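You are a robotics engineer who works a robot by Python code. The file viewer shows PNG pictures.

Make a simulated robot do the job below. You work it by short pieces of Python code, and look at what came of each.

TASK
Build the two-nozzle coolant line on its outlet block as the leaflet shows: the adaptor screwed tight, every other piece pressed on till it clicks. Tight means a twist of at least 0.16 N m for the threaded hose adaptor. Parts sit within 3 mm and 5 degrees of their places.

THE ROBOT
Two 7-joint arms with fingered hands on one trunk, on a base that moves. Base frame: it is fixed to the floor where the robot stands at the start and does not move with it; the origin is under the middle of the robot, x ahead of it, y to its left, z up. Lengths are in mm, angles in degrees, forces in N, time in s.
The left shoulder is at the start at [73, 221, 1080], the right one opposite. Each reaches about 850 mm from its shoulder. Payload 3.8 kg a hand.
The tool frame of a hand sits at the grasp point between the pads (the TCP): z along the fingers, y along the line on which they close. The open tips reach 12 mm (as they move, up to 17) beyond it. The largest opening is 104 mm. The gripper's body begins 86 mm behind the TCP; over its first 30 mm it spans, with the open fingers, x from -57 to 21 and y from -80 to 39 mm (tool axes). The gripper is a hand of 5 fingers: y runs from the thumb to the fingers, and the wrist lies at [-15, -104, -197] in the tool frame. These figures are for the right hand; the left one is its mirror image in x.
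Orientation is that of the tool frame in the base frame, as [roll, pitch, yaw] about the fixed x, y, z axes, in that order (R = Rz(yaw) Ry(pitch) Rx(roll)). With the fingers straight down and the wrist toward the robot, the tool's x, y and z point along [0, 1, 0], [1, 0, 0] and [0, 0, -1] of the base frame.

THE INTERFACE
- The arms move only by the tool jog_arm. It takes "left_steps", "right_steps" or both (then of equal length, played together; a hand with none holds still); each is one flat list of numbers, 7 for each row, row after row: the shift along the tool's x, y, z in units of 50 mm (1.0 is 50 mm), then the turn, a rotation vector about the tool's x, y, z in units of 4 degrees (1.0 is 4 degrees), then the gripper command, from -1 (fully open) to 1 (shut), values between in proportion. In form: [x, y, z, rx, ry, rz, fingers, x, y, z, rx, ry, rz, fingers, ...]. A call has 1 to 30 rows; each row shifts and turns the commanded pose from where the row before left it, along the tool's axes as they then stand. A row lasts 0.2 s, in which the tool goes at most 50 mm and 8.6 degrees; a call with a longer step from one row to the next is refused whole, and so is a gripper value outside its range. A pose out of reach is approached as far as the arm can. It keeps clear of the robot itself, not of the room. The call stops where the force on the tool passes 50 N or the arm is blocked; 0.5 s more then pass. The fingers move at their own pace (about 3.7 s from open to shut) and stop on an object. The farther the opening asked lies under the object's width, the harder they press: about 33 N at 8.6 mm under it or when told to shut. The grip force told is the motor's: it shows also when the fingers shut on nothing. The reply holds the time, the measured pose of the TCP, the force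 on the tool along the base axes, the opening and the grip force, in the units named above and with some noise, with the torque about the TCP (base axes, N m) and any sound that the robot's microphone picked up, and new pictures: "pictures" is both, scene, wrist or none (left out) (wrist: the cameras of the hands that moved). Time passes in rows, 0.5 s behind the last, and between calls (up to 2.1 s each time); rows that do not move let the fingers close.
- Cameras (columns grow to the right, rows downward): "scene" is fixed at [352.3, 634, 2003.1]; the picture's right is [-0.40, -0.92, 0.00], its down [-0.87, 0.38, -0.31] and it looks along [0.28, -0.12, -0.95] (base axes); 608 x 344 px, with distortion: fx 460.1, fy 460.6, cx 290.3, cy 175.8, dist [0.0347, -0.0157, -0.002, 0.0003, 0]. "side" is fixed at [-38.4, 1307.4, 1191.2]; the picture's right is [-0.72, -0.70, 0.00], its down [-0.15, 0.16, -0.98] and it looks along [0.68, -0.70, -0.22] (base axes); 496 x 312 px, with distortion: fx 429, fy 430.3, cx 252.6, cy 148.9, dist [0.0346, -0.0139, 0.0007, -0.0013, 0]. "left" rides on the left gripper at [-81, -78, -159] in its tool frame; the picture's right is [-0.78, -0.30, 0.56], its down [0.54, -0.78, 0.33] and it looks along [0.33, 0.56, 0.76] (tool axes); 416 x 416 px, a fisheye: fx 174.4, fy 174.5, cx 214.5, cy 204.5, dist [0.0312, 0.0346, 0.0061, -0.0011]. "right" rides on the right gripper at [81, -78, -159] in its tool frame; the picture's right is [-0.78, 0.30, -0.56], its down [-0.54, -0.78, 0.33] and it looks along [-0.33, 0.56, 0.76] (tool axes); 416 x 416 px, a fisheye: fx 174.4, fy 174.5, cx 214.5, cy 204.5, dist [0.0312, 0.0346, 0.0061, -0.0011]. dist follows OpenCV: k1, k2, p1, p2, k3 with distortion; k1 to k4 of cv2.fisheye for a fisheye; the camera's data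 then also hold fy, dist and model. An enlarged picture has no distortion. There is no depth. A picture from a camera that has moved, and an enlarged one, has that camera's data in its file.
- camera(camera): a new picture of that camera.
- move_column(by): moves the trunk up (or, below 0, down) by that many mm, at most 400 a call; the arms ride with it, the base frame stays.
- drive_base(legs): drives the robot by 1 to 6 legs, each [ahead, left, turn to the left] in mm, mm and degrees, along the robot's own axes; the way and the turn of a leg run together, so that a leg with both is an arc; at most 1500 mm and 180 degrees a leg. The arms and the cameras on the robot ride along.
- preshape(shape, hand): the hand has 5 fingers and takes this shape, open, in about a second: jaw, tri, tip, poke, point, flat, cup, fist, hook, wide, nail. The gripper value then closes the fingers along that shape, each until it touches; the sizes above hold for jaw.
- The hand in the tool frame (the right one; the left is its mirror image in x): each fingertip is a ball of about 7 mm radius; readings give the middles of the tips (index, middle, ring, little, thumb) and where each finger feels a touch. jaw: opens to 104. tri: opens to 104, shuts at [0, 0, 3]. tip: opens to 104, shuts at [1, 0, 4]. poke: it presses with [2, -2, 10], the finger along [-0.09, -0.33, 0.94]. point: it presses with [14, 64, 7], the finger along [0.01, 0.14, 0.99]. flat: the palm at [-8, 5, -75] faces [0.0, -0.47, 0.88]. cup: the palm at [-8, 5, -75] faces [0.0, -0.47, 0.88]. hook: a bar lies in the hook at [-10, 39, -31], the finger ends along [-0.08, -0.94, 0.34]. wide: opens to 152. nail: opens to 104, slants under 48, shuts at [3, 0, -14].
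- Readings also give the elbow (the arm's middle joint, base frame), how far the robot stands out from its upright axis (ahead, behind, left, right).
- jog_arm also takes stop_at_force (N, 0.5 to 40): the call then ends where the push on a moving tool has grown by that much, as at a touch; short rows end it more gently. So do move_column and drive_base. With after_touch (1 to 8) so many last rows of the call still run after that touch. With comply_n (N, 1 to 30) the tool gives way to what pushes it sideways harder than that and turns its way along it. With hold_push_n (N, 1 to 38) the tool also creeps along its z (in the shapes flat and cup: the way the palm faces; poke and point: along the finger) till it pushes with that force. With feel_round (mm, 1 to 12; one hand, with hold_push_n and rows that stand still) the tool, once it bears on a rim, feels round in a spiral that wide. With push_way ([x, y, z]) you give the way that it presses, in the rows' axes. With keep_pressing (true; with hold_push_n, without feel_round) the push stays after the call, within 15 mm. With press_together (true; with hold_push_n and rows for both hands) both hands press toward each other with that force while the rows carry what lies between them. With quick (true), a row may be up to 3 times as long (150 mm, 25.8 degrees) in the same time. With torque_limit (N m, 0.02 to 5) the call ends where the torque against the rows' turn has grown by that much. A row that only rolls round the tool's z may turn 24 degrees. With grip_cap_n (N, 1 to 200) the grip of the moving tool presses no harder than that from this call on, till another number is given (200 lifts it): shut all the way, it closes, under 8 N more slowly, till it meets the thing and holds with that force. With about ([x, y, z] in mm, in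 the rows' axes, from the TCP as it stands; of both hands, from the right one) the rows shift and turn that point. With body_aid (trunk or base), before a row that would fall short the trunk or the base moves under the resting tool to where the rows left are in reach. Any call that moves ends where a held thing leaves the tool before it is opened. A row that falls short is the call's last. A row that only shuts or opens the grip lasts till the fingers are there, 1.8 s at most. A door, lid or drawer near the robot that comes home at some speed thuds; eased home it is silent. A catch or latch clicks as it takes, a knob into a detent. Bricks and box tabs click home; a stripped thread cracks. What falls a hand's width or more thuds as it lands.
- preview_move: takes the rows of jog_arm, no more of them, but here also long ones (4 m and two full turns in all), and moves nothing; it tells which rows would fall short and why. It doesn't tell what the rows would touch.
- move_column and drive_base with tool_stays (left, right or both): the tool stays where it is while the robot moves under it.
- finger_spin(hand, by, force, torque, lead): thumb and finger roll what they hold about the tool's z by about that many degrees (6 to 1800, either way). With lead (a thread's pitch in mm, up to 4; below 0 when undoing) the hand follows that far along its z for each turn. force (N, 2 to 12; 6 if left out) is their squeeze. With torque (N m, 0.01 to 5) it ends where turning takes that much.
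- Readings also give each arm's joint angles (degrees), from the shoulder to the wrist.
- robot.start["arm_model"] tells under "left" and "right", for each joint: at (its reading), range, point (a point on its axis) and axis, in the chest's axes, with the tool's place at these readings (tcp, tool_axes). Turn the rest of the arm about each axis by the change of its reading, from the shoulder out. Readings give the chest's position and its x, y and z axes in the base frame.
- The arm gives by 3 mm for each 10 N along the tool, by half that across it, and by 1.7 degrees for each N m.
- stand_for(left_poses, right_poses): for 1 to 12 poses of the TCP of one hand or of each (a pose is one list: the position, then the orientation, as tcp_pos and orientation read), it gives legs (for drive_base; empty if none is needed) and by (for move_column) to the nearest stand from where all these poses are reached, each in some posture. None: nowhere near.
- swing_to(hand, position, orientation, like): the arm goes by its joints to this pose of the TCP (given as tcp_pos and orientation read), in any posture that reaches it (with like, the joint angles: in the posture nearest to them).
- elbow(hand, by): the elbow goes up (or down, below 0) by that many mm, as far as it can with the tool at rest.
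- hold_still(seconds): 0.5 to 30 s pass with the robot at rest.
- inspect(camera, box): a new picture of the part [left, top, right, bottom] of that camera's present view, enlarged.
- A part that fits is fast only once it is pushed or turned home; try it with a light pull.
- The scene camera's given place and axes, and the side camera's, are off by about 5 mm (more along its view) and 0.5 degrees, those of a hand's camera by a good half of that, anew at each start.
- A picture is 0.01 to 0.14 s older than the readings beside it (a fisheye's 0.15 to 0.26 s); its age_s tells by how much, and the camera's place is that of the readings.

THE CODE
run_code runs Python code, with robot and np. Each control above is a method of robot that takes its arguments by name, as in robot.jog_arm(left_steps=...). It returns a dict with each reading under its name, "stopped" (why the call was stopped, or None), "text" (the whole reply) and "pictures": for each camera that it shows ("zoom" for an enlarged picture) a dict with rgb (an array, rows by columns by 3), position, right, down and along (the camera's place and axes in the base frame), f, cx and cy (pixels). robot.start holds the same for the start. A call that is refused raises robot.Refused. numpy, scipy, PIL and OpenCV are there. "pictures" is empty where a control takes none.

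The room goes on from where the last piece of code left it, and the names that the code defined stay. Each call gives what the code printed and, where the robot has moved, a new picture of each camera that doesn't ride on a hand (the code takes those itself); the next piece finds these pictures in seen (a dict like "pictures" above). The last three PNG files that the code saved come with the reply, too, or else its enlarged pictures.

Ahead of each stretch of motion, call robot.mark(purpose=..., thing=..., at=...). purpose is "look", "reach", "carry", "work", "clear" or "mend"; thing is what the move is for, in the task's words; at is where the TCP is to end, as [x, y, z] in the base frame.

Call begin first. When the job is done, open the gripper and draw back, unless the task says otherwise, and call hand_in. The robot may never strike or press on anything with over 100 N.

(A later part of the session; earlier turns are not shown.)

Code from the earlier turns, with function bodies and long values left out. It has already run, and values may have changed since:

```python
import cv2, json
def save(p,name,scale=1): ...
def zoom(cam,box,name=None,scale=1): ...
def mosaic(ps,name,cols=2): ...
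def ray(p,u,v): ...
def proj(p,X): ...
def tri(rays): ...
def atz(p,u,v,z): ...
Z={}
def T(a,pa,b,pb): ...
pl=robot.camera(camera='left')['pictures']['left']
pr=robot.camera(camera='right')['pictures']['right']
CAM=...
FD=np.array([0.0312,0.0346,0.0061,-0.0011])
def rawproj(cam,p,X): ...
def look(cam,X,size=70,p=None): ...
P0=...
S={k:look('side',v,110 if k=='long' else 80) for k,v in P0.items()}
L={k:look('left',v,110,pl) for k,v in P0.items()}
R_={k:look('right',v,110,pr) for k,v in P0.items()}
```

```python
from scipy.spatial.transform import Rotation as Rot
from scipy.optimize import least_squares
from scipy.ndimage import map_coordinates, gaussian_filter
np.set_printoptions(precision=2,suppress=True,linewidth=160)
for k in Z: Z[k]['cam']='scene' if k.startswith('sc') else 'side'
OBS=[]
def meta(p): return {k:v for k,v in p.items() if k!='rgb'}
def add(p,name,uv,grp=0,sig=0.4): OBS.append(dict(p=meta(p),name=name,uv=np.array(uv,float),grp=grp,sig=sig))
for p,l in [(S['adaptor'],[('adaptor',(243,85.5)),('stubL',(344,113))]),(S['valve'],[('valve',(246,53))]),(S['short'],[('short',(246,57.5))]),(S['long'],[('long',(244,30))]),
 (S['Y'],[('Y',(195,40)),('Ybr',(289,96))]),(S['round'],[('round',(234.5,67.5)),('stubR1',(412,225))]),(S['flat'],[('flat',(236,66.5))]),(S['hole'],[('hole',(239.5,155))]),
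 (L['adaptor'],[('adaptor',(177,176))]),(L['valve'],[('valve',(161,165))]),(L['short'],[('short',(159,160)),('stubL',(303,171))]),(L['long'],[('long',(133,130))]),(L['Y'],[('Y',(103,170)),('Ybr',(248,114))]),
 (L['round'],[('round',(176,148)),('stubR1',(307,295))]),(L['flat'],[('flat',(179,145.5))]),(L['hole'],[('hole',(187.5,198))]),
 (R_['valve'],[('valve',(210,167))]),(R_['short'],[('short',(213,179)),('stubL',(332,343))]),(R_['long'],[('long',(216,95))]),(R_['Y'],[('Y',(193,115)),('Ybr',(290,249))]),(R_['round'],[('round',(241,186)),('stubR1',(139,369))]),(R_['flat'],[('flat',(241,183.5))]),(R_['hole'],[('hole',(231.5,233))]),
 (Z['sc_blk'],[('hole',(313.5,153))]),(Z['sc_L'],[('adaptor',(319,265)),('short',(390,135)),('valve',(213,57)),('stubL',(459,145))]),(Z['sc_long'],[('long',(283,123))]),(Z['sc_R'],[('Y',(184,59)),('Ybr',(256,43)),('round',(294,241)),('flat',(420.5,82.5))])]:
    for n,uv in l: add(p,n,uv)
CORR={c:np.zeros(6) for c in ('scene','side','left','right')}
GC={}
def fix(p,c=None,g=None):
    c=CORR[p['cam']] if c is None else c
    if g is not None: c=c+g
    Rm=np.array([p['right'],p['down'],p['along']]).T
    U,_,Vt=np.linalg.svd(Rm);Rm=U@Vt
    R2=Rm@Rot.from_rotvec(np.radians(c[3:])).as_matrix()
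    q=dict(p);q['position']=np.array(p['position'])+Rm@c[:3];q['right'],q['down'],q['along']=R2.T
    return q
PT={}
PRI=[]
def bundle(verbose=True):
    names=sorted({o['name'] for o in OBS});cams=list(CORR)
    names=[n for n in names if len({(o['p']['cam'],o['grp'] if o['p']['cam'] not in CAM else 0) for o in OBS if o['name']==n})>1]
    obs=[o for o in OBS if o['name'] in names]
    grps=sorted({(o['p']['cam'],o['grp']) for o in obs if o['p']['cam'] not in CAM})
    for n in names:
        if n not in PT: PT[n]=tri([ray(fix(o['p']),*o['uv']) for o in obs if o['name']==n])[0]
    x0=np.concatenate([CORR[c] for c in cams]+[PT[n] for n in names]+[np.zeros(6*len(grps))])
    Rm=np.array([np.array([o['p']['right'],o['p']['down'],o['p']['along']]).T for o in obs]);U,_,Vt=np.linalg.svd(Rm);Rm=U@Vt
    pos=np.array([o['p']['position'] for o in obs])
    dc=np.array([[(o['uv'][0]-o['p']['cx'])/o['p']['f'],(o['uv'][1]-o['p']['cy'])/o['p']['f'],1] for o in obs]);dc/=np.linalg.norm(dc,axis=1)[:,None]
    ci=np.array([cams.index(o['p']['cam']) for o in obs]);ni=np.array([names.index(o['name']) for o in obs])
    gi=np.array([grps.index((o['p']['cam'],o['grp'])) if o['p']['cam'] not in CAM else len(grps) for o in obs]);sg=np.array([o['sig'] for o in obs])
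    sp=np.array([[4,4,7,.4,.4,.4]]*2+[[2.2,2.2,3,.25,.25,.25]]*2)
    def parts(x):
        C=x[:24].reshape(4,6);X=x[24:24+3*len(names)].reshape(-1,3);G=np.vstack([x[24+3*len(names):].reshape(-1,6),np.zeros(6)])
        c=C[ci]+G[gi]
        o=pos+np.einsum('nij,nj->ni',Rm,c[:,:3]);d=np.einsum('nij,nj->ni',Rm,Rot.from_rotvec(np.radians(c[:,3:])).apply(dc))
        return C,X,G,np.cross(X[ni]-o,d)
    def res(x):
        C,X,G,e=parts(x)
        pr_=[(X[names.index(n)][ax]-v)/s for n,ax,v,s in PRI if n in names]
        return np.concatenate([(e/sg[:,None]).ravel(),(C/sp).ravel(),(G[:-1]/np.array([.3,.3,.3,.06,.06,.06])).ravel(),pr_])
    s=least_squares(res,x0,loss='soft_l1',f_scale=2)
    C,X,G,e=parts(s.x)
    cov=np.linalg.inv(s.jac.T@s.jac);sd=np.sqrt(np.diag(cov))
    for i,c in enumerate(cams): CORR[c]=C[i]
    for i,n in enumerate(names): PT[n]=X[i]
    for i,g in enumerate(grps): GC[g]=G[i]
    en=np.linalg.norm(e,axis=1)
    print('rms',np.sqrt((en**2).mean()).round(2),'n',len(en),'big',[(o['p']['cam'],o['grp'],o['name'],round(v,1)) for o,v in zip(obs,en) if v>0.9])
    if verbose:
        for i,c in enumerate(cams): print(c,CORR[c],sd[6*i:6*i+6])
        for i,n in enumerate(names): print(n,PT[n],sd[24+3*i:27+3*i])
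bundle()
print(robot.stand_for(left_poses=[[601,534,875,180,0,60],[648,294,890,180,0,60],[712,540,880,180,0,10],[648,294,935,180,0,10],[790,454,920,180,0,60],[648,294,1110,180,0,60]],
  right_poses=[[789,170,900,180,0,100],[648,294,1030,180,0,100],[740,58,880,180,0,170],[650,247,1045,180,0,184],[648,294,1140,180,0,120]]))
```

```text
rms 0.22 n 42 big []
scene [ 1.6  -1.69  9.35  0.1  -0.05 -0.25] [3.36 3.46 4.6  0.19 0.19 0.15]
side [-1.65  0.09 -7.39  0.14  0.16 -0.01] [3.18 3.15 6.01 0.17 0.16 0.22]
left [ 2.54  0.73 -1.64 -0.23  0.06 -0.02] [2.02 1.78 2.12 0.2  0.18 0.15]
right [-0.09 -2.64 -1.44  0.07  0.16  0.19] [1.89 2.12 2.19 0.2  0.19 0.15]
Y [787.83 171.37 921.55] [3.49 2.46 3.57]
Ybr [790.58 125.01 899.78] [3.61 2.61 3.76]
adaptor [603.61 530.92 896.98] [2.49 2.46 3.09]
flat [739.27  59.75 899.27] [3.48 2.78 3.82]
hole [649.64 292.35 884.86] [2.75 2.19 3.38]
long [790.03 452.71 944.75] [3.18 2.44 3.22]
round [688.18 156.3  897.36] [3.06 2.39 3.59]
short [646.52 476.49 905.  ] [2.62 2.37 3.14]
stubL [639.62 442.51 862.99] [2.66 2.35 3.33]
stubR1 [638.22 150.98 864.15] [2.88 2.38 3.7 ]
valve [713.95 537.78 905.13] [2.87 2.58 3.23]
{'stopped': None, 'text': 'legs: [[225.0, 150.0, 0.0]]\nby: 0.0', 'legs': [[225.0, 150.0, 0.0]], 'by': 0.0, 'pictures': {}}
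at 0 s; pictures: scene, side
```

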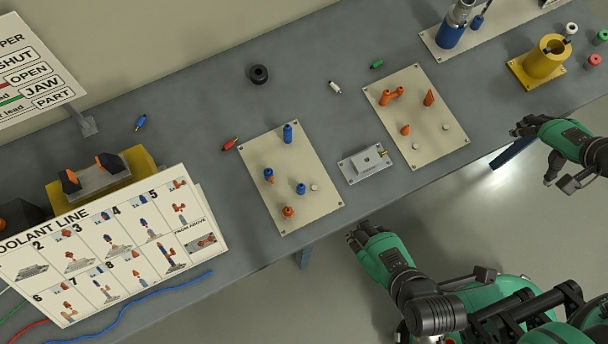

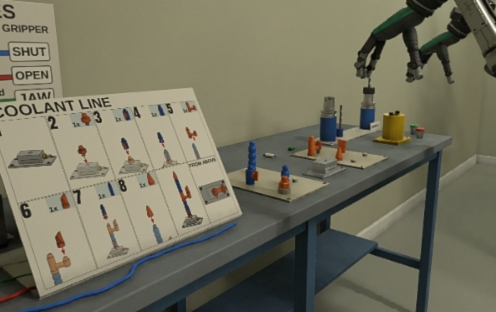

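```python
AM=robot.start['arm_model']
def fk(hand,q):
    m=AM[hand];Rr=np.eye(3);t=np.zeros(3);pts=[]
    for i in range(7):
        a=np.array(m['axis'][i]);a=a/np.linalg.norm(a);p=np.array(m['point'][i]);pts.append(Rr@p+t)
        Ri=Rot.from_rotvec(a*np.radians(q[i]-m['at'][i])).as_matrix()
        t=Rr@(p-Ri@p)+t;Rr=Rr@Ri
    return Rr@np.array(m['tcp'])+t,Rr@np.array(m['tool_axes']).T,np.array(pts)
def RM(o): return Rot.from_euler('xyz',o,degrees=True).as_matrix()
def ik(hand,pos,R,cp,cR,q0):
    lo,hi=np.array(AM[hand]['range']).T
    pt=cR.T@(np.array(pos)-cp);Rt=cR.T@R
    def f(q):
        p,Rr,_=fk(hand,q)
        u=(2*q-lo-hi)/(hi-lo)
        return np.concatenate([p-pt,300*Rot.from_matrix(Rt.T@Rr).as_rotvec(),1.0*u**5])
    s=least_squares(f,np.clip(q0,lo+.1,hi-.1),bounds=(lo,hi),max_nfev=60)
    return s.x,np.linalg.norm(s.fun[:6]),np.min(np.minimum(s.x-lo,hi-s.x)),cR@fk(hand,s.x)[2][3]+cp
st=robot.start
cR0=np.array(st['chest axes']).T;cp0=np.array(st['chest position'])
p,Rr,_=fk('left',st['left_joint angles']);print(cR0@p+cp0,Rot.from_matrix(cR0@Rr).as_euler('xyz',degrees=True))
LP=[[603,531,878,60],[649,292,893,60],[649,292,893,20],[714,538,885,10],[649,292,940,10],[790,454,925,60],[649,292,1110,60]]
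RP=[[789,170,900,100],[649,292,1030,100],[740,58,885,170],[650,247,1045,184],[688,156,875,120],[648,294,1140,130]]
for dx,dy,dz in [(150,290,0),(150,290,120),(150,290,220),(200,290,120),(200,290,220)]:
    print('stand',dx,dy,dz)
    for h,PP in (('left',LP),('right',RP)):
        for P in PP:
            q0=np.array([40,50,0,70,90,-70,18]) if h=='left' else np.array([40,50,0,70,-90,70,-18])
            q,e,m,el=ik(h,P[:3],RM([180,0,P[3]]),cp0+[dx,dy,dz],cR0,q0)
            print('  ',h,P,q.round(0),round(e,1),round(m),el.round(0))
def rawray(cam,p,u,v):
    if cam in CAM:
        C=CAM[cam];K=np.array([[C['fx'],0,C['cx']],[0,C['fy'],C['cy']],[0,0,1.]]);n=cv2.undistortPoints(np.array([[[u,v]]],float),K,C['dist']).ravel()
    else:
        n=cv2.fisheye.undistortPoints(np.array([[[u,v]]],float),np.array([[174.4,0,214.5],[0,174.5,204.5],[0,0,1.]]),FD).ravel()
    d=p['along']+p['right']*n[0]+p['down']*n[1];return np.array(p['position']),d/np.linalg.norm(d)
def rz(r,z): return r[0]+r[1]*(z-r[0][2])/r[1][2]
sc=st['pictures']['scene']
print('edge',rz(rawray('scene',sc,300,249),850),rz(rawray('scene',sc,480,157),850),'leaflet corner',rz(rawray('scene',sc,229,250),850), 'top',tri([rawray('scene',sc,182,163),rawray('side',st['pictures']['side'],192,88)]))
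print('estop',tri([rawray('left',pl,759/2,578/2),rawray('right',pr,158/2,647/2)]))
print('wheel',rz(rawray('right',pr,145/2,585/2),100),rz(rawray('right',pr,300/2,648/2),100),rz(rawray('left',pl,696/2,560/2),100))
```

```text
[ 394.87  427.5  1146.5 ] [-180.     -0.06   89.93]
stand 150 290 0
   left [603, 531, 878, 60] [ 26.  82. -12. 132.  76. -60.  15.] 0.0 12 [ 263.  799. 1041.]
   left [649, 292, 893, 60] [ 87.  37. -72. 117.  55. -77.  47.] 0.0 27 [ 467.  664. 1021.]
   left [649, 292, 893, 20] [ 79.  36. -61. 106.  79. -72.  -7.] 0.0 38 [460. 661. 992.]
   left [714, 538, 885, 10] [ 79.  55. -56.  83. 106. -82. -57.] 0.0 33 [ 401.  737. 1020.]
   left [649, 292, 940, 10] [ 92.  36. -68. 101.  96. -72. -18.] 0.0 43 [ 473.  662. 1045.]
   left [790, 454, 925, 60] [ 78.  40. -47.  89.  64. -77.   7.] 0.0 38 [448. 681. 998.]
   left [649, 292, 1110, 60] [126.  33. -78. 102.  90. -82.  42.] 0.0 33 [ 460.  646. 1189.]
   right [789, 170, 900, 100] [ 99.  41. -82.  93.  62. -68.  45.] 0.0 47 [ 463. -101. 1067.]
   right [649, 292, 1030, 100] [125.  31. -88. 110.  78. -83.  71.] 0.0 32 [ 469.  -57. 1181.]
   right [740, 58, 885, 170] [ 89.  52. -69.  76. -69.  78. 121.] 0.0 37 [ 424. -143. 1043.]
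   right [650, 247, 1045, 184] [129.  38. -98.  89. -44.  71. 135.] 0.0 37 [ 448.  -90. 1184.]
   right [688, 156, 875, 120] [-22. 147.  18. 113. -39.  12. 172.] 37.4 0 [ 390.  -83. 1268.]
   right [648, 294, 1140, 130] [ -8. 147.  45. 101. -28.  46. 172.] 72.6 0 [ 334.  -73. 1312.]
stand 150 290 120
   left [603, 531, 878, 60] [  7.  63.  -9. 127.  56. -58.   7.] 0.0 17 [ 240.  769. 1062.]
   left [649, 292, 893, 60] [ 54.  30. -57. 114.  32. -76.  34.] 0.0 30 [ 410.  636. 1010.]
   left [649, 292, 893, 20] [ 55.  30. -51. 103.  63. -70. -17.] 0.0 41 [ 416.  637. 1018.]
   left [714, 538, 885, 10] [ 58.  48. -41.  78.  93. -79. -65.] 0.0 36 [ 389.  713. 1066.]
   left [649, 292, 940, 10] [ 65.  31. -54. 101.  75. -74. -25.] 0.0 41 [ 441.  641. 1051.]
   left [790, 454, 925, 60] [ 58.  34. -37.  88.  51. -71.   0.] 0.0 44 [ 420.  659. 1040.]
   left [649, 292, 1110, 60] [111.  38. -81. 114.  75. -75.  49.] 0.0 30 [ 470.  665. 1242.]
   right [789, 170, 900, 100] [ 87.  40. -86.  90.  50. -58.  50.] 0.0 54 [ 459.  -96. 1136.]
   right [649, 292, 1030, 100] [100.  32. -83. 117.  55. -85.  74.] 0.0 27 [ 487.  -62. 1193.]
   right [740, 58, 885, 170] [ 66.  44. -50.  71. -84.  76. 114.] 0.0 39 [ 415. -120. 1081.]
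   right [650, 247, 1045, 184] [113.  42. -96.  97. -57.  62. 134.] 0.0 38 [ 457. -106. 1238.]
   right [688, 156, 875, 120] [  26.    8.   -8.  111. -158.   86.  165.] 0.0 6 [317.  32. 924.]
   right [648, 294, 1140, 130] [ 170.   12. -147.  105.  -17.   27.  172.] 22.9 0 [ 359.   25. 1457.]
stand 150 290 220
   left [603, 531, 878, 60] [  6.  55. -18. 116.  47. -48.   2.] 0.0 28 [ 231.  746. 1125.]
   left [649, 292, 893, 60] [ 38.  25. -52. 104.  20. -66.  26.] 0.0 40 [ 359.  612. 1060.]
   left [649, 292, 893, 20] [ 43.  24. -47.  93.  55. -64. -29.] 0.0 47 [ 379.  611. 1072.]
   left [714, 538, 885, 10] [ 51.  40. -38.  67.  87. -74. -76.] 0.0 41 [ 387.  684. 1128.]
   left [649, 292, 940, 10] [ 49.  25. -48.  94.  65. -71. -36.] 0.0 44 [ 403.  616. 1093.]
   left [790, 454, 925, 60] [ 48.  27. -32.  80.  44. -62.  -8.] 0.0 50 [ 398.  629. 1095.]
   left [649, 292, 1110, 60] [ 83.  36. -69. 117.  53. -79.  46.] 0.0 27 [ 465.  660. 1226.]
   right [789, 170, 900, 100] [ 74.  35. -83.  81.  40. -50.  50.] 0.0 58 [ 451.  -75. 1181.]
   right [649, 292, 1030, 100] [ 73.  30. -73. 115.  33. -87.  67.] 0.0 28 [ 460.  -54. 1176.]
   right [740, 58, 885, 170] [ 59.  37. -49.  59. -88.  71. 103.] 0.0 44 [ 416.  -90. 1144.]
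   right [650, 247, 1045, 184] [ 77.  39. -67.  96. -84.  71. 135.] 0.0 37 [ 449.  -95. 1206.]
   right [688, 156, 875, 120] [  19.    8.   -9.  100. -159.   70.  160.] 0.0 5 [ 286.   34. 1015.]
   right [648, 294, 1140, 130] [ 159.   12. -147.  108.  -23.   17.  172.] 40.7 0 [ 405.   24. 1527.]
stand 200 290 120
   left [603, 531, 878, 60] [-14.  61.   8. 136.  53. -58.   7.] 0.0 8 [ 240.  769. 1065.]
   left [649, 292, 893, 60] [ 54.  35. -63. 123.  30. -78.  43.] 0.0 21 [ 452.  658. 1019.]
   left [649, 292, 893, 20] [ 50.  34. -51. 114.  59. -71. -11.] 0.0 30 [ 443.  656. 1009.]
   left [714, 538, 885, 10] [ 49.  56. -38.  93.  95. -75. -61.] 0.0 40 [ 397.  744. 1071.]
   left [649, 292, 940, 10] [ 61.  36. -54. 113.  73. -73. -18.] 0.0 31 [ 472.  662. 1045.]
   left [790, 454, 925, 60] [ 54.  43. -39. 101.  53. -70.   8.] 0.0 43 [ 440.  695. 1043.]
   left [649, 292, 1110, 60] [114.  40. -82. 124.  76. -77.  56.] 0.0 20 [ 510.  677. 1253.]
   right [789, 170, 900, 100] [ 77.  45. -76. 103.  43. -65.  52.] 0.0 41 [ 481. -118. 1109.]
   right [649, 292, 1030, 100] [ 89.  31. -73. 126.  49. -97.  75.] 0.0 18 [ 533.  -60. 1146.]
   right [740, 58, 885, 170] [ 56.  52. -44.  87. -85.  74. 119.] 0.0 41 [ 424. -150. 1073.]
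   right [650, 247, 1045, 184] [ 98.  47. -78. 109. -70.  68. 145.] 0.0 27 [ 493. -127. 1190.]
   right [688, 156, 875, 120] [  17.    7.   -7.  122. -160.   89.  165.] 0.0 4 [322.  36. 912.]
   right [648, 294, 1140, 130] [ -4. 147.  33. 122. -27.  26. 172.] 72.8 0 [ 371.  -77. 1436.]
stand 200 290 220
   left [603, 531, 878, 60] [ -6.  66. -16. 124.  42. -40.  13.] 0.0 20 [ 260.  774. 1172.]
   left [649, 292, 893, 60] [ 31.  27. -52. 113.  15. -69.  29.] 0.0 31 [ 377.  624. 1049.]
   left [649, 292, 893, 20] [ 35.  27. -45. 105.  50. -66. -24.] 0.0 39 [ 394.  626. 1058.]
   left [714, 538, 885, 10] [ 39.  47. -34.  82.  87. -71. -71.] 0.0 44 [ 391.  713. 1122.]
   left [649, 292, 940, 10] [ 45.  31. -50. 106.  62. -69. -29.] 0.0 38 [ 430.  642. 1089.]
   left [790, 454, 925, 60] [ 39.  33. -31.  94.  42. -63.  -2.] 0.0 50 [ 410.  657. 1085.]
   left [649, 292, 1110, 60] [ 84.  39. -71. 127.  53. -82.  53.] 0.0 17 [ 509.  673. 1232.]
   right [789, 170, 900, 100] [ 60.  39. -68.  94.  31. -58.  49.] 0.0 50 [ 460.  -95. 1142.]
   right [649, 292, 1030, 100] [ 67.  31. -71. 125.  28. -94.  69.] 0.0 19 [ 495.  -57. 1152.]
   right [740, 58, 885, 170] [ 46.  43. -39.  76. -92.  71. 109.] 0.0 44 [ 418. -119. 1125.]
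   right [650, 247, 1045, 184] [ 66.  42. -57. 109. -91.  74. 142.] 0.0 30 [ 472. -108. 1174.]
   right [688, 156, 875, 120] [   9.    6.   -7.  111. -161.   72.  159.] 0.0 3 [ 286.   40. 1008.]
   right [648, 294, 1140, 130] [-17. 147.  30. 124. -36.  14. 172.] 83.0 0 [ 421.  -78. 1507.]
edge [506.45 540.82 850.  ] [540.55   4.51 850.  ] leaflet corner [574.73 704.8  850.  ] top (array([ 727.93,  712.04, 1111.33]), [1.2837185471039207, 1.2837185471038821])
estop (array([ 80.47, 139.18, 263.81]), [4.136455014274516, 4.136455014274553])
wheel [169.71 248.04 100.  ] [ 184.73 -256.05  100.  ] [184.9  245.44 100.  ]
at 0 s; pictures: none, as the robot has not moved
```

```python
def projN(p,X):
    d=np.asarray(X,float)-p['position'];z=d@p['along']
    return np.stack([p['cx']+p['f']*(d@p['right'])/z,p['cy']+p['f']*(d@p['down'])/z],-1)
def plane(p,C,e1,e2,size,n=400,grid=10):
    q=fix(p);s=(np.arange(n)-(n-1)/2)*size/n
    X=np.array(C,float)+s[None,:,None]*np.array(e1,float)+s[:,None,None]*np.array(e2,float)
    uv=projN(q,X).astype(np.float32)
    im=cv2.remap(p['rgb'],uv[...,0],uv[...,1],cv2.INTER_CUBIC)
    if grid:
        ov=im.copy()
        for g in np.arange(-int(size/2/grid),int(size/2/grid)+1):
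            c=int(round((n-1)/2+g*grid*n/size));col=(255,255,0) if g==0 else (255,255,255)
            cv2.line(ov,(c,0),(c,n),col,1);cv2.line(ov,(0,c),(n,c),col,1)
        im=cv2.addWeighted(im,.72,ov,.28,0)
    return dict(rgb=im)
def top(p,C,size=50,n=400,grid=10): return plane(p,C,(0,-1,0),(-1,0,0),size,n,grid)   # up=+x, right=-y
def vert(p,C,size=80,n=400,grid=10):
    d=np.array(C,float)-fix(p)['position'];d[2]=0;d/=np.linalg.norm(d)
    return plane(p,C,(d[1],-d[0],0),(0,0,-1),size,n,grid)
SC={k:look('scene',v,130 if k=='hole' else 80) for k,v in P0.items()}
dz=lambda z:np.array([0,0,z],float)
mosaic([top(SC['adaptor'],PT['adaptor']-dz(16)),top(L['adaptor'],PT['adaptor']-dz(16)),top(SC['valve'],PT['valve']-dz(14)),top(R_['valve'],PT['valve']-dz(14)),top(SC['flat'],PT['flat']),top(R_['flat'],PT['flat']),
 top(SC['hole'],PT['hole'],100),top(R_['hole'],PT['hole'],100),top(L['hole'],PT['hole'],100)],'a.png',3)
mosaic([vert(S[k],PT[k]-dz(30)) for k in ('adaptor','valve','short','long','Y','round','flat')]+[vert(S['Y'],PT['Ybr']-dz(30)),vert(R_['short'],PT['short']-dz(30))],'b.png',3)
```

```text
at 0 s; pictures: a.png, b.png
```

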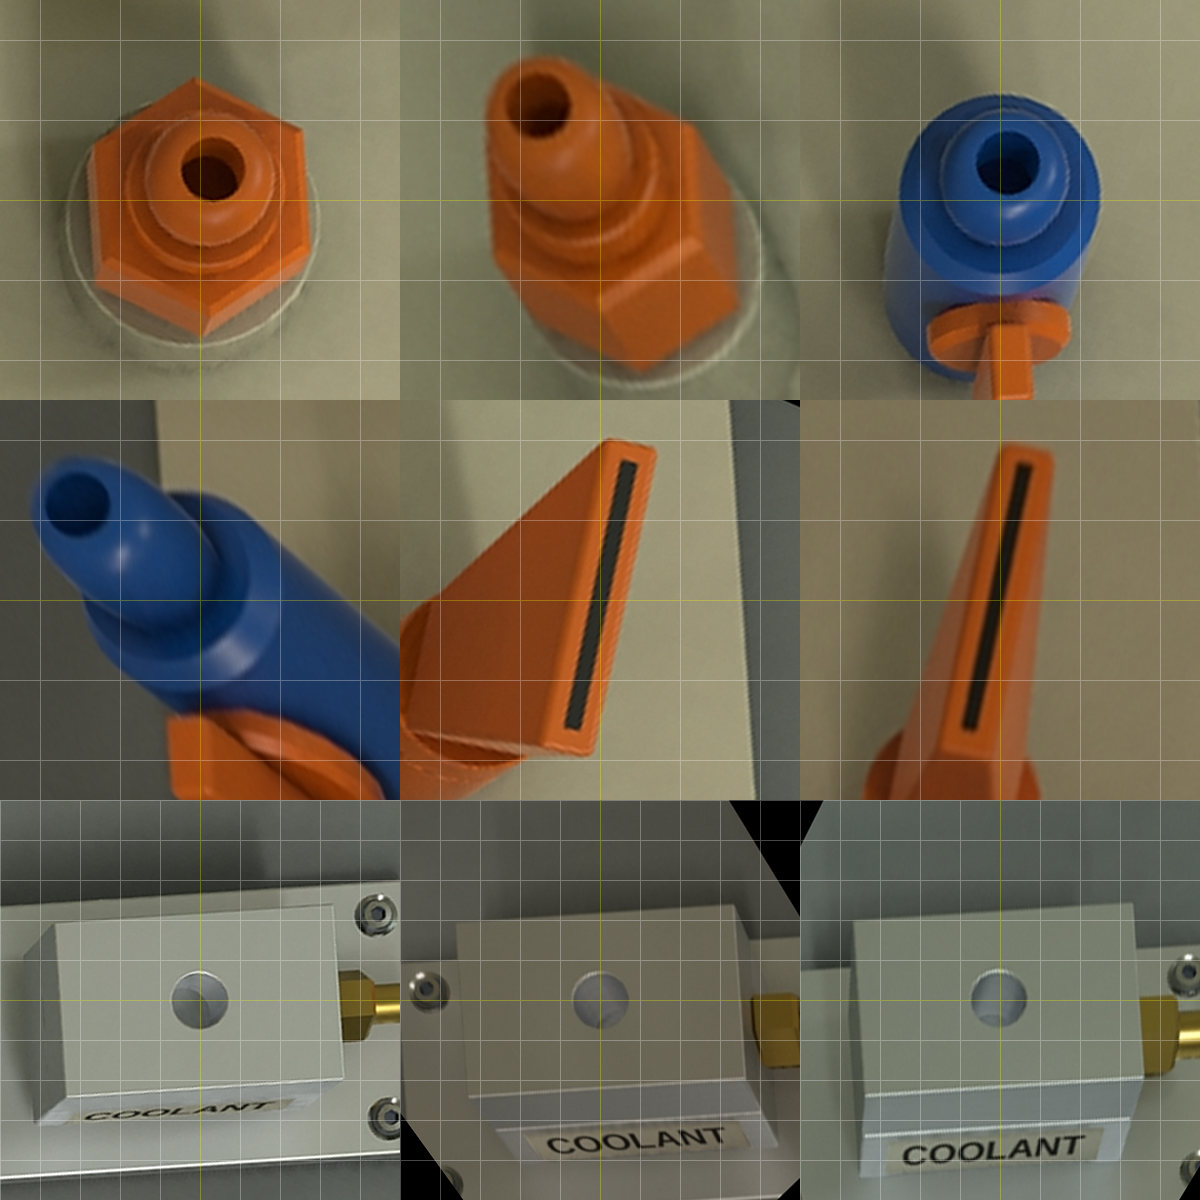

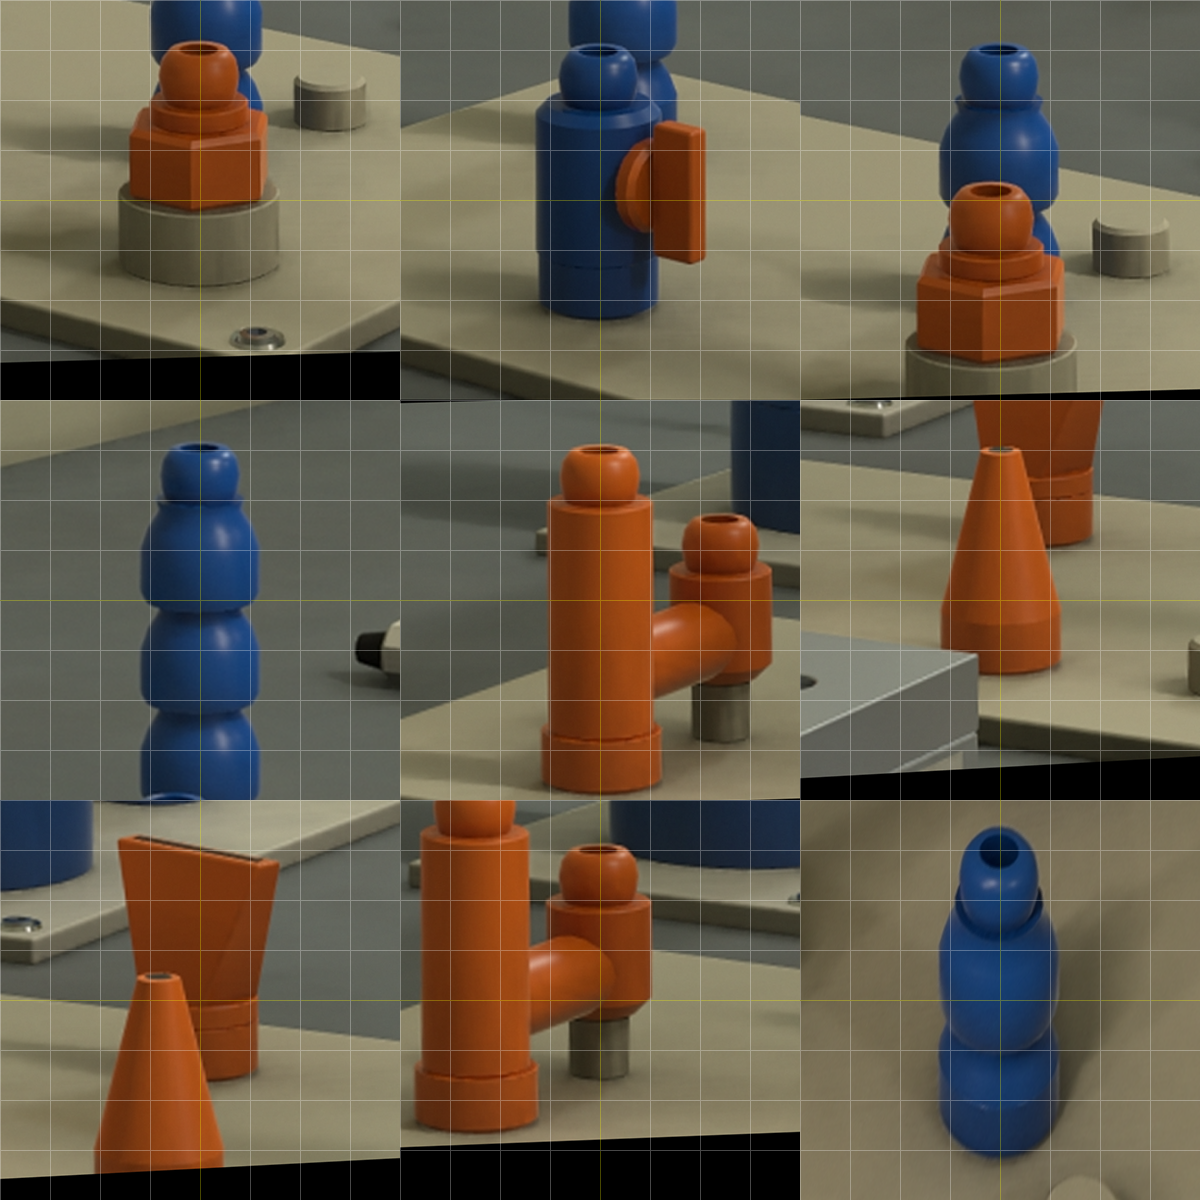

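```python
ST={}
def upd(r,show=True,hand='left'):
    ST.update({k:v for k,v in r.items() if k not in('pictures',)})
    if show:
        known=('left_','right_','t:','trunk','robot x','stands','chest')
        extra=[l for l in r['text'].split('\n') if not l.startswith(known)]
        print('t',r.get('t'),'stop',r['stopped'],extra)
        print('  ',{k[len(hand)+1:]:v for k,v in r.items() if k.startswith(hand) and k[len(hand)+1:] not in('elbow','shape')})
    return r
robot.mark(purpose='reach',thing='threaded hose adaptor',at=[565,608,1325])
r=upd(robot.move_column(by=180));print(r['chest position'],r['chest axes'],r['stands out'],r['right_tcp_pos'],r['trunk travel left (down, up)'])
```

```text
t 2.8 stop None []
   {'tcp_pos': [394.7, 428.7, 1324.4], 'orientation': [-180.0, 0.2, 89.8], 'ft_force': [-0.1, 0.8, -0.8], 'wrist_torque': [0.0, -0.02, 0.02], 'finger_gap': 103.8, 'gripper_force': 0.0, 'fingertips': [[-6.0, 58.2, 3.6], [11.8, 58.9, 4.5], [27.9, 60.2, 0.6], [42.1, 56.8, -18.1], [-0.1, -59.4, 2.3]], 'joint angles': [23.0, 99.1, 16.0, 104.0, 98.6, -87.7, 16.3]}
[-20.2, 0.8, 1275.2] [[0.9994, 0.0, -0.0348], [0.0, 1.0, -0.0002], [0.0348, 0.0002, 0.9994]] [540.0, 316.0, 573.0, 333.0] [463.6, 53.0, 1292.0] [-345.0, 112.0]
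at 3 s; pictures: scene, side
```

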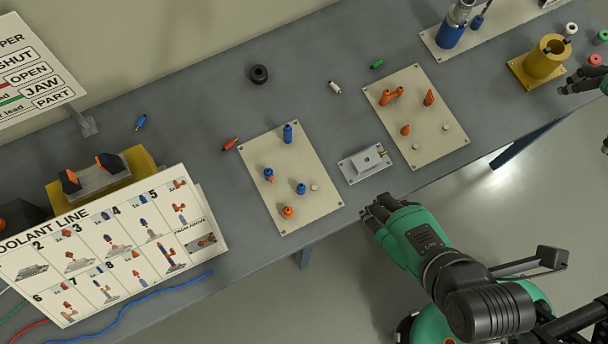

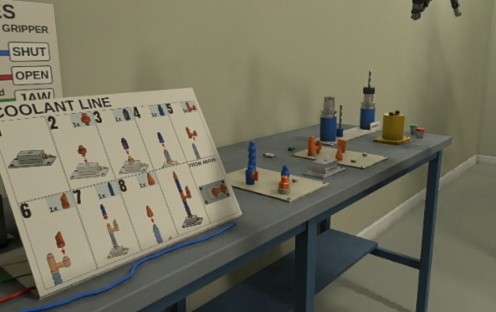

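```python
RAD=dict(adaptor=4,valve=4,short=4,long=4,Y=4,Ybr=4,round=2.5,hole=7.1)
def circfit(p,C,r,search=3.0,signed=True):
    size=2*(r+search+3);n=int(size*10);im=top(p,C,size,n,0)['rgb'].astype(float)
    g=np.log(im.max(2)+8);g=gaussian_filter(g,1.5)
    a=np.linspace(0,2*np.pi,72,endpoint=False);c0=(n-1)/2;k=n/size
    off=np.arange(-search,search+.01,.1)*k
    U,V=np.meshgrid(c0+off,c0+off)
    def ring(rr): return map_coordinates(g,[V[...,None]+rr*k*np.sin(a),U[...,None]+rr*k*np.cos(a)],order=1)
    d=ring(r+.3)-ring(r-.3)
    if not signed: d=np.abs(d)
    s=(np.sign(d)*np.sqrt(np.abs(d))).mean(-1)
    i=np.unravel_index(s.argmax(),s.shape);u,v=U[i],V[i]
    X=np.array(C,float)+np.array([-(v-c0)/k,-(u-c0)/k,0])
    vis=im.astype(np.uint8).copy();cv2.circle(vis,(int(round(u*16)),int(round(v*16))),int(r*k*16),(0,255,0),1,cv2.LINE_AA,4)
    return X,s[i],dict(rgb=cv2.resize(vis,(150,150)))
GRP=[0]
def survey(cam,names,minscore=0.35,search=3.0,store=True):
    GRP[0]+=1;vis=[];out={}
    p0=robot.start['pictures'][cam] if cam in CAM else robot.camera(camera=cam)['pictures'][cam]
    for n in names:
        uv,dist,f=rawproj(cam,p0,PT[n])
        if cam not in CAM and np.hypot(uv[0]-208,uv[1]-208)>190: continue
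        try: p=look(cam,PT[n],50,p0)
        except robot.Refused as e: print(n,e);continue
        X,s,v=circfit(p,PT[n],RAD[n],search,signed=n!='hole')
        ok=s>(minscore if n!='hole' else 0.25)
        cv2.putText(v['rgb'],f"{cam[:2]} {n} {s:.2f}",(2,12),0,.4,(255,255,255) if ok else (255,0,0));vis.append(v)
        if ok:
            if store: add(p,n,projN(fix(p),X),GRP[0],0.25)
            out[n]=(X-PT[n])[:2].round(1)
    print(cam,GRP[0],out)
    return vis
v=[]
for c in ('scene','side','left','right'): v+=survey(c,list(RAD))
mosaic(v,'a.png',8);bundle()
```

```text
scene 1 {'adaptor': array([ 0.3, -0.2]), 'valve': array([-0.1,  0.1]), 'short': array([0. , 0.2]), 'long': array([ 0. , -0.3]), 'Y': array([ 0.1, -0.1]), 'Ybr': array([0.4, 0. ]), 'round': array([-0.2,  0.1]), 'hole': array([-0.3,  0. ])}
side 2 {'adaptor': array([0.1, 0.3]), 'valve': array([-0.6,  1.2]), 'short': array([-0.1,  0.6]), 'long': array([ 0.9, -1. ]), 'Y': array([-0.6,  1.1]), 'Ybr': array([-0.3,  1. ]), 'round': array([-0.1, -0.2]), 'hole': array([ 0.4, -0.5])}
left 3 {'adaptor': array([-1.2, -1.5]), 'valve': array([-1.9, -1.4]), 'short': array([-1.6, -1.2]), 'long': array([-1.9, -1.6]), 'Y': array([-2.2, -0.7]), 'Ybr': array([-1.9, -0.5]), 'round': array([-2.1, -0.5]), 'hole': array([-2.1, -0.9])}
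right 4 {'adaptor': array([-1.2, -0.9]), 'valve': array([-2.1, -0.5]), 'short': array([-1.5, -0.3]), 'long': array([-2.2, -0.5]), 'Y': array([-1.7,  0.9]), 'Ybr': array([-1.3,  1.4]), 'round': array([-1.1,  1.1]), 'hole': array([-1.5,  0. ])}
rms 0.22 n 74 big []
scene [ 2.77 -2.56 13.81  0.05 -0.02 -0.24] [3.05 3.23 3.01 0.18 0.17 0.14]
side [ 0.78 -0.97 -0.64  0.21  0.17 -0.01] [2.82 2.9  3.69 0.14 0.14 0.17]
left [ 2.55  0.6  -1.08 -0.17  0.02 -0.06] [1.98 1.71 2.09 0.15 0.15 0.13]
right [-1.25 -3.54 -3.17  0.01  0.28  0.24] [1.79 2.15 2.19 0.15 0.16 0.14]
Y [785.21 172.21 924.43] [2.47 2.37 2.77]
Ybr [788.06 126.3  902.93] [2.55 2.43 2.86]
adaptor [602.61 529.24 899.64] [2.15 2.22 2.48]
flat [736.83  61.39 902.49] [2.58 2.46 2.9 ]
hole [647.73 292.39 888.01] [2.24 2.2  2.6 ]
long [787.41 451.46 947.52] [2.3  2.34 2.6 ]
round [685.93 157.47 900.65] [2.37 2.28 2.73]
short [644.98 475.43 907.73] [2.17 2.22 2.5 ]
stubL [638.   441.54 866.17] [2.21 2.25 2.58]
stubR1 [636.47 152.08 867.53] [2.37 2.28 2.78]
valve [711.96 536.3  907.71] [2.24 2.33 2.57]
at 3 s; pictures: a.png
```

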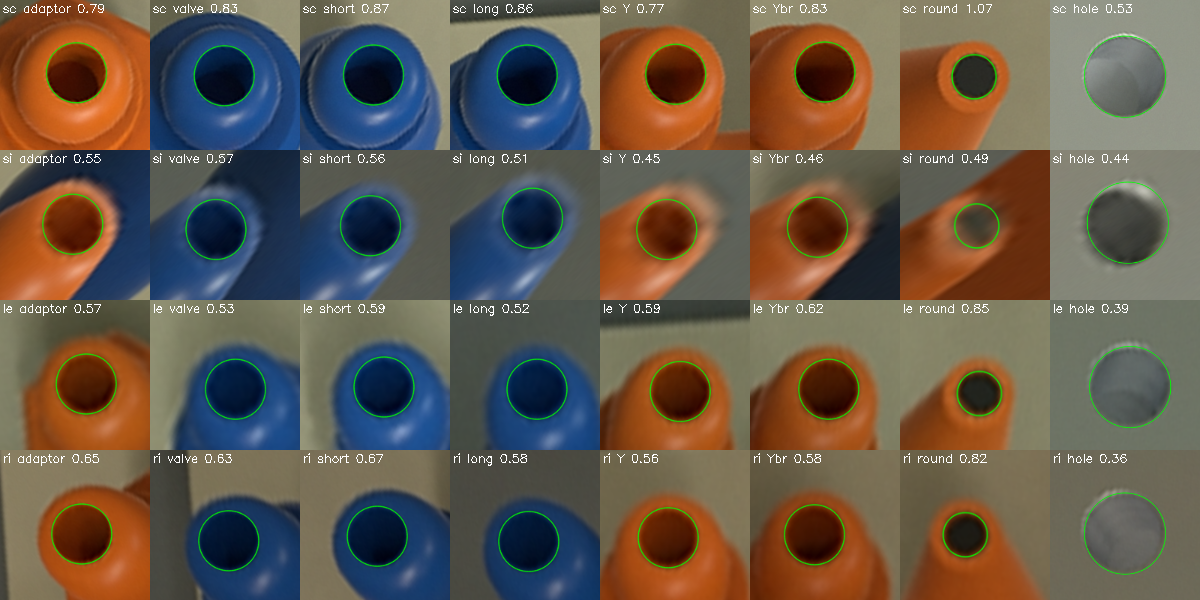

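```python
robot.mark(purpose='reach',thing='threaded hose adaptor',at=[615,608,1324])
r=upd(robot.drive_base(legs=[[220,180,0]]));print(r['chest position'],r['robot x, y, heading'],r['right_tcp_pos'],r['right_joint angles'])
v=[]
for c in ('left','right'): v+=survey(c,list(RAD),search=4,store=False)
mosaic(v,'a.png',8)
```

```text
t 5.8 stop None []
   {'tcp_pos': [614.3, 607.8, 1325.5], 'orientation': [179.9, 0.1, 89.7], 'ft_force': [0.5, 0.6, 0.2], 'wrist_torque': [-0.01, 0.02, 0.01], 'finger_gap': 103.8, 'gripper_force': 0.0, 'fingertips': [[-6.0, 58.2, 3.6], [11.8, 58.9, 4.5], [27.9, 60.2, 0.6], [42.1, 56.8, -18.1], [-0.1, -59.4, 2.3]], 'joint angles': [23.0, 99.3, 16.1, 103.9, 98.7, -87.7, 16.2]}
[198.4, 181.2, 1274.1] [220.7, 181.5, 0.2] [682.6, 233.6, 1293.6] [114.4, 14.8, -78.4, 90.7, -104.0, 97.6, -106.4]
left 5 {'adaptor': array([-0.2, -0.2]), 'valve': array([0.2, 0.1]), 'short': array([ 0. , -0.2]), 'long': array([ 0.7, -0.2]), 'Y': array([ 1.4, -1. ]), 'Ybr': array([ 1.6, -1.1]), 'round': array([ 1. , -0.9]), 'hole': array([ 0.5, -0.6])}
right 6 {'adaptor': array([-0.8, -1.4]), 'valve': array([-0.6, -1.3]), 'short': array([-0.7, -1.4]), 'long': array([-0.3, -1.6]), 'Y': array([-0.1, -1.9]), 'Ybr': array([ 0. , -1.9]), 'round': array([-0.2, -1.9]), 'hole': array([-0.4, -1.2])}
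at 6 s; pictures: scene, side, a.png
```

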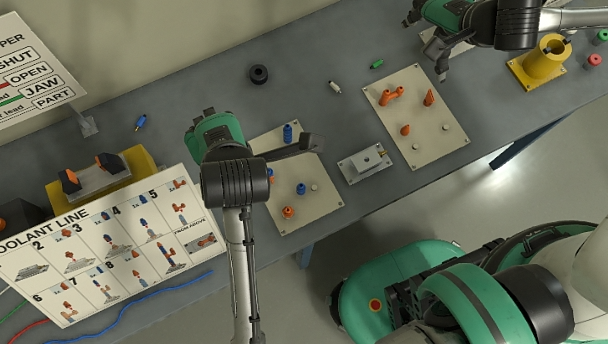

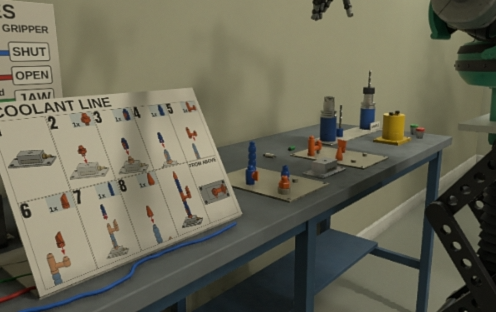

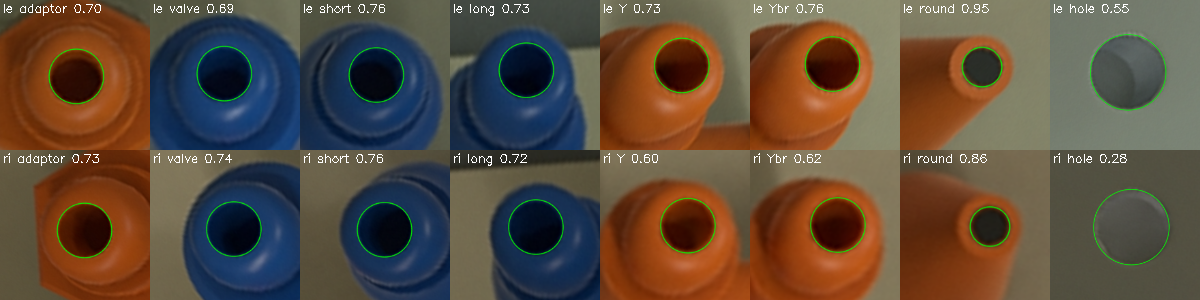

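```python
import inspect as _i
for c in ('left','right'): survey(c,list(RAD),search=3)
bundle()
for i in range(3):
    r=robot.camera(camera='left');p=r['pictures']['left'];print(p['position'],p['along']*100,r.get('left_tcp_pos'),r.get('left_orientation'))
from scipy.spatial.transform import Slerp
def G(gap): return float(np.clip(1-2*gap/104,-1,1))
def pose(h): return np.array(ST[h+'_tcp_pos'],float),RM(ST[h+'_orientation'])
def down(yaw): return RM([180,0,yaw])
def path(p0,R0,wps,v=200,w=35,n=None,blend=25,ease=True):
    Ps=[np.array(p0,float)]+[np.array(a,float) for a,_ in wps];Rs=[R0]
    for _,b in wps: Rs.append(Rs[-1] if b is None else (down(b) if np.isscalar(b) else b))
    T_=[0]
    for i in range(1,len(Ps)):
        T_.append(T_[-1]+max(np.linalg.norm(Ps[i]-Ps[i-1])/v,np.degrees(Rot.from_matrix(Rs[i-1].T@Rs[i]).magnitude())/w,1e-3))
    T_=np.array(T_);Ps=np.array(Ps)
    if n is None: n=max(1,int(np.ceil(T_[-1]/0.2))+(2 if ease else 0))
    sp=np.ones(n)
    if ease and n>=4: sp[[0,-1]]=1/3;sp[[1,-2]]=2/3
    elif ease and n==3: sp[[0,-1]]=.6
    t=np.minimum(np.cumsum(sp)/sp.sum()*T_[-1],T_[-1])
    sl=Slerp(T_,Rot.from_matrix(Rs));out=[]
    for tt in t:
        p=np.array([np.interp(tt,T_,Ps[:,k]) for k in range(3)])
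        for i in range(1,len(Ps)-1):
            b=min(blend/v,(T_[i]-T_[i-1])/2,(T_[i+1]-T_[i])/2)
            if abs(tt-T_[i])<b:
                v1=(Ps[i]-Ps[i-1])/(T_[i]-T_[i-1]);v2=(Ps[i+1]-Ps[i])/(T_[i+1]-T_[i])
                p=Ps[i]+v1*(tt-T_[i])+(v2-v1)*(tt-T_[i]+b)**2/(4*b)
        out.append((p,sl(tt).as_matrix()))
    return out
def rows(p0,R0,pts,g):
    o=[];p,R=p0,R0
    for i,(q,Q) in enumerate(pts):
        o+=list(R.T@(q-p)/50)+list(np.degrees(Rot.from_matrix(R.T@Q).as_rotvec())/4)+[g if np.isscalar(g) else g[i]]
        p,R=q,Q
    return [float(x) for x in o]
Rpark=np.array([[0,0,1],[1,0,0],[0,1,0]],float).T
cp=np.array(ST['chest position']);cR=np.array(ST['chest axes']).T
p0,R0=pose('right');pts=path(p0,R0,[([490,10,1060],Rpark)]);q=np.array(ST['right_joint angles'])
for P,Q in pts[::2]+pts[-1:]:
    q,e,m,el=ik('right',P,Q,cp,cR,q);print(P.round(0),q.round(0),round(e,1),round(m),el.round(0))
rr=rows(p0,R0,pts,-1)
p1,R1=pose('left');ptl=path(p1,R1,[([603,529,965],62)],n=len(pts));rl=rows(p1,R1,ptl,G(48))
print(robot.preview_move(left_steps=rl,right_steps=rr)['text'])
```

```text
left 7 {'adaptor': array([-0.2, -0.2]), 'valve': array([0.2, 0.1]), 'short': array([ 0. , -0.2]), 'long': array([ 0.7, -0.2]), 'Y': array([ 1.4, -1. ]), 'Ybr': array([ 1.6, -1.1]), 'round': array([ 1. , -0.9]), 'hole': array([ 0.5, -0.6])}
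right 8 {'adaptor': array([-0.8, -1.4]), 'valve': array([-0.6, -1.3]), 'short': array([-0.7, -1.4]), 'long': array([-0.3, -1.6]), 'Y': array([-0.1, -1.9]), 'Ybr': array([ 0. , -1.9]), 'round': array([-0.2, -1.9]), 'hole': array([-0.4, -1.2])}
rms 0.21 n 90 big []
scene [ 4.54 -1.59 13.77  0.16 -0.17 -0.21] [3.08 2.99 2.57 0.17 0.16 0.1 ]
side [ 0.96 -2.75  0.38  0.21  0.09  0.19] [2.42 2.74 2.87 0.13 0.1  0.14]
left [ 2.75  0.57 -0.55 -0.06 -0.15 -0.02] [1.97 1.68 2.01 0.13 0.1  0.1 ]
right [-1.74 -4.23 -3.12  0.15  0.28  0.37] [1.74 2.04 2.13 0.09 0.14 0.09]
Y [786.58 173.32 925.55] [2.14 2.18 2.39]
Ybr [789.56 127.48 903.93] [2.19 2.21 2.45]
adaptor [603.92 530.07 901.24] [2.04 2.08 2.15]
flat [738.37  62.59 903.17] [2.24 2.23 2.5 ]
hole [649.18 293.6  889.15] [2.07 2.11 2.25]
long [788.55 452.27 949.28] [2.06 2.14 2.25]
round [687.44 158.67 901.46] [2.12 2.14 2.35]
short [646.24 476.34 909.29] [2.04 2.09 2.17]
stubL [639.45 442.56 867.66] [2.07 2.13 2.22]
stubR1 [638.02 153.4  868.25] [2.15 2.15 2.39]
valve [713.18 537.15 909.56] [2.07 2.13 2.21]
[ 534.9  529.6 1484.7] [ 55.9   33.27 -75.95] None None
[ 534.9  529.6 1484.7] [ 55.9   33.27 -75.95] None None
[ 534.9  529.6 1484.7] [ 55.9   33.27 -75.95] None None
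[ 678.  228. 1288.] [ 130.   18.  -96.   94.  -89.   82. -103.] 0.0 33 [ 465. -105. 1447.]
[ 653.  199. 1258.] [123.  34. -92. 112. -95.  76. -93.] 0.0 32 [ 461. -178. 1405.]
[ 623.  165. 1222.] [ 110.   52.  -85.  129. -104.   67.  -87.] 0.0 15 [ 429. -253. 1338.]
[ 594.  130. 1186.] [  88.   72.  -75.  142. -111.   53.  -86.] 0.0 2 [ 356. -309. 1273.]
[ 564.   96. 1150.] [  30.   89.  -34.  144. -105.   25. -101.] 19.9 0 [ 269. -332. 1265.]
[ 534.   62. 1114.] [  38.  103.  -66.  144. -135.  -11.  -77.] 11.9 0 [ 223. -330. 1313.]
[ 505.   27. 1078.] [  -6.  110.  -47.  138. -118.  -44.  -97.] 0.0 6 [ 268. -322. 1347.]
[ 490.   10. 1060.] [ -22.  108.  -39.  132. -121.  -56.  -96.] 0.0 12 [ 287. -324. 1328.]
[ 490.   10. 1060.] [ -22.  108.  -39.  132. -121.  -56.  -96.] 0.0 12 [ 287. -324. 1328.]
right hand would fall short: row 8, 9, 10, 11, 12, 13, 14, 15 (row 8: joint 4 at its end (1 is at the shoulder); short by 20.0 mm and 5.0 degrees; another posture of the arm reaches the last pose; with body_aid the robot looks for a place from which the rows are in reach)
left fingertips at the last pose, as now bent (base frame): [[652.0, 498.0, 962.0], [660.0, 512.0, 961.0], [669.0, 527.0, 965.0], [674.0, 542.0, 984.0], [551.0, 558.0, 963.0]]
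right fingertips at the last pose, as now bent (base frame): [[548.0, 12.0, 1066.0], [549.0, 13.0, 1049.0], [549.0, 9.0, 1032.0], [547.0, -10.0, 1017.0], [431.0, 11.0, 1060.0]]
at 6 s; pictures: scene, side, 143_zoom.png, 144_zoom.png, 145_zoom.png
```

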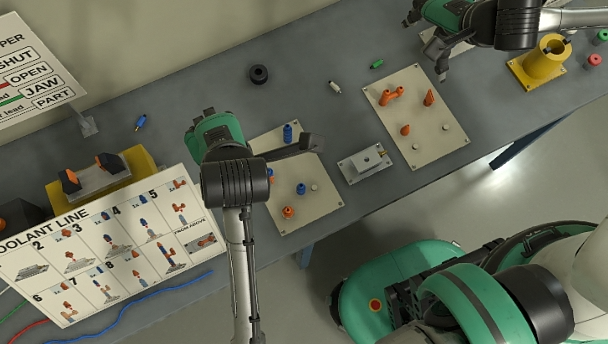

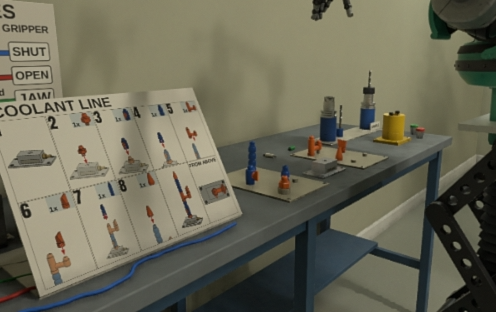

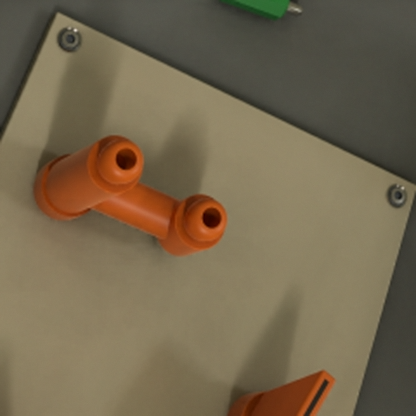

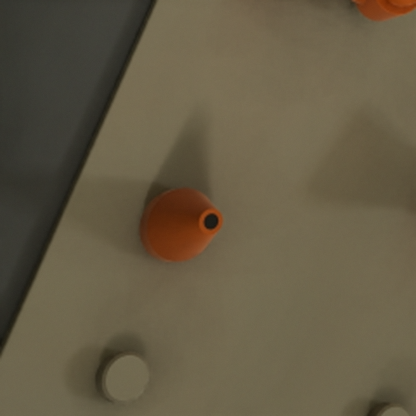

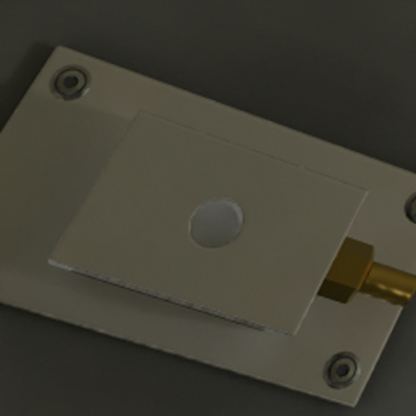

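```python
p0,R0=pose('right');Rmid=Slerp([0,1],Rot.from_matrix([R0,Rpark]))(0.5).as_matrix()
pts=path(p0,R0,[([665,120,1150],Rmid),([550,5,1070],Rpark)],blend=150);q=np.array(ST['right_joint angles'])
for P,Q in pts[::2]+pts[-1:]:
    q,e,m,el=ik('right',P,Q,cp,cR,q);print(P.round(0),q.round(0),round(e,1),round(m),el.round(0))
rr=rows(p0,R0,pts,-1)
p1,R1=pose('left');ptl=path(p1,R1,[([604,530,950],62)],n=len(pts));rl=rows(p1,R1,ptl,G(44))
print(len(pts),robot.preview_move(left_steps=rl,right_steps=rr)['text'])
q=np.array(ST['left_joint angles'])
for P,Q in ptl[::2]+ptl[-1:]:
    q,e,m,el=ik('left',P,Q,cp,cR,q);print(P.round(0),q.round(0),round(e,1),round(m),el.round(0))
```

```text
[ 682.  228. 1286.] [ 130.   18.  -96.   94.  -89.   82. -103.] 0.0 33 [ 467. -104. 1445.]
[ 677.  199. 1249.] [120.  33. -92. 108. -97.  75. -96.] 0.0 36 [ 469. -173. 1396.]
[ 671.  164. 1206.] [ 106.   49.  -87.  121. -106.   64.  -92.] 0.0 23 [ 443. -243. 1325.]
[ 658.  129. 1167.] [  87.   66.  -79.  130. -112.   48.  -93.] 0.0 14 [ 385. -294. 1265.]
[ 635.   93. 1134.] [  61.   80.  -66.  134. -110.   27. -100.] 0.0 10 [ 311. -323. 1243.]
[ 603.   58. 1107.] [ 127.   93. -147.  135.  -40.    7. -172.] 1.9 0 [ 252. -333. 1253.]
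[ 568.   23. 1082.] [ 126.  119. -147.  137.  -45.   25. -172.] 40.8 0 [ 145. -302. 1180.]
[ 550.    5. 1070.] [ 129.  136. -147.  135.  -48.   40. -172.] 55.6 0 [  95. -255. 1133.]
[ 550.    5. 1070.] [ 129.  136. -147.  135.  -48.   40. -172.] 55.6 0 [  95. -255. 1133.]
15 right hand would fall short: row 11, 12, 13, 14, 15 (row 11: the arm can't take that pose from this posture; short by 6.0 mm and 1.0 degrees; another posture of the arm reaches the last pose; with body_aid the robot looks for a place from which the rows are in reach)
left fingertips at the last pose, as now bent (base frame): [[653.0, 499.0, 947.0], [662.0, 513.0, 946.0], [670.0, 528.0, 950.0], [675.0, 543.0, 969.0], [552.0, 559.0, 948.0]]
right fingertips at the last pose, as now bent (base frame): [[608.0, 7.0, 1076.0], [609.0, 8.0, 1059.0], [609.0, 4.0, 1042.0], [607.0, -15.0, 1027.0], [491.0, 6.0, 1070.0]]
[ 614.  606. 1316.] [ 31. 105.   3. 105. 103. -81.  15.] 0.0 34 [ 228.  684. 1353.]
[ 613.  596. 1268.] [ 44. 107. -17. 112. 105. -72.  13.] 0.0 32 [ 208.  684. 1349.]
[ 611.  584. 1210.] [ 57. 106. -37. 118. 102. -65.  10.] 0.0 26 [ 198.  687. 1330.]
[ 610.  572. 1152.] [ 71. 105. -59. 122.  96. -60.   7.] 0.0 22 [ 195.  690. 1306.]
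[ 608.  560. 1094.] [ 73. 105. -70. 125.  93. -51.   4.] 0.0 19 [ 195.  691. 1299.]
[ 606.  548. 1037.] [ 60. 104. -69. 125.  90. -40.   0.] 0.0 19 [ 207.  692. 1306.]
[605. 536. 979.] [ 45. 101. -65. 122.  87. -31.  -2.] 0.0 22 [ 229.  694. 1302.]
[604. 530. 950.] [ 36.  98. -60. 120.  85. -27.  -4.] 0.0 24 [ 242.  695. 1294.]
[604. 530. 950.] [ 35.  98. -59. 120.  85. -27.  -4.] 0.0 24 [ 243.  695. 1295.]
at 6 s; pictures: scene, side
```

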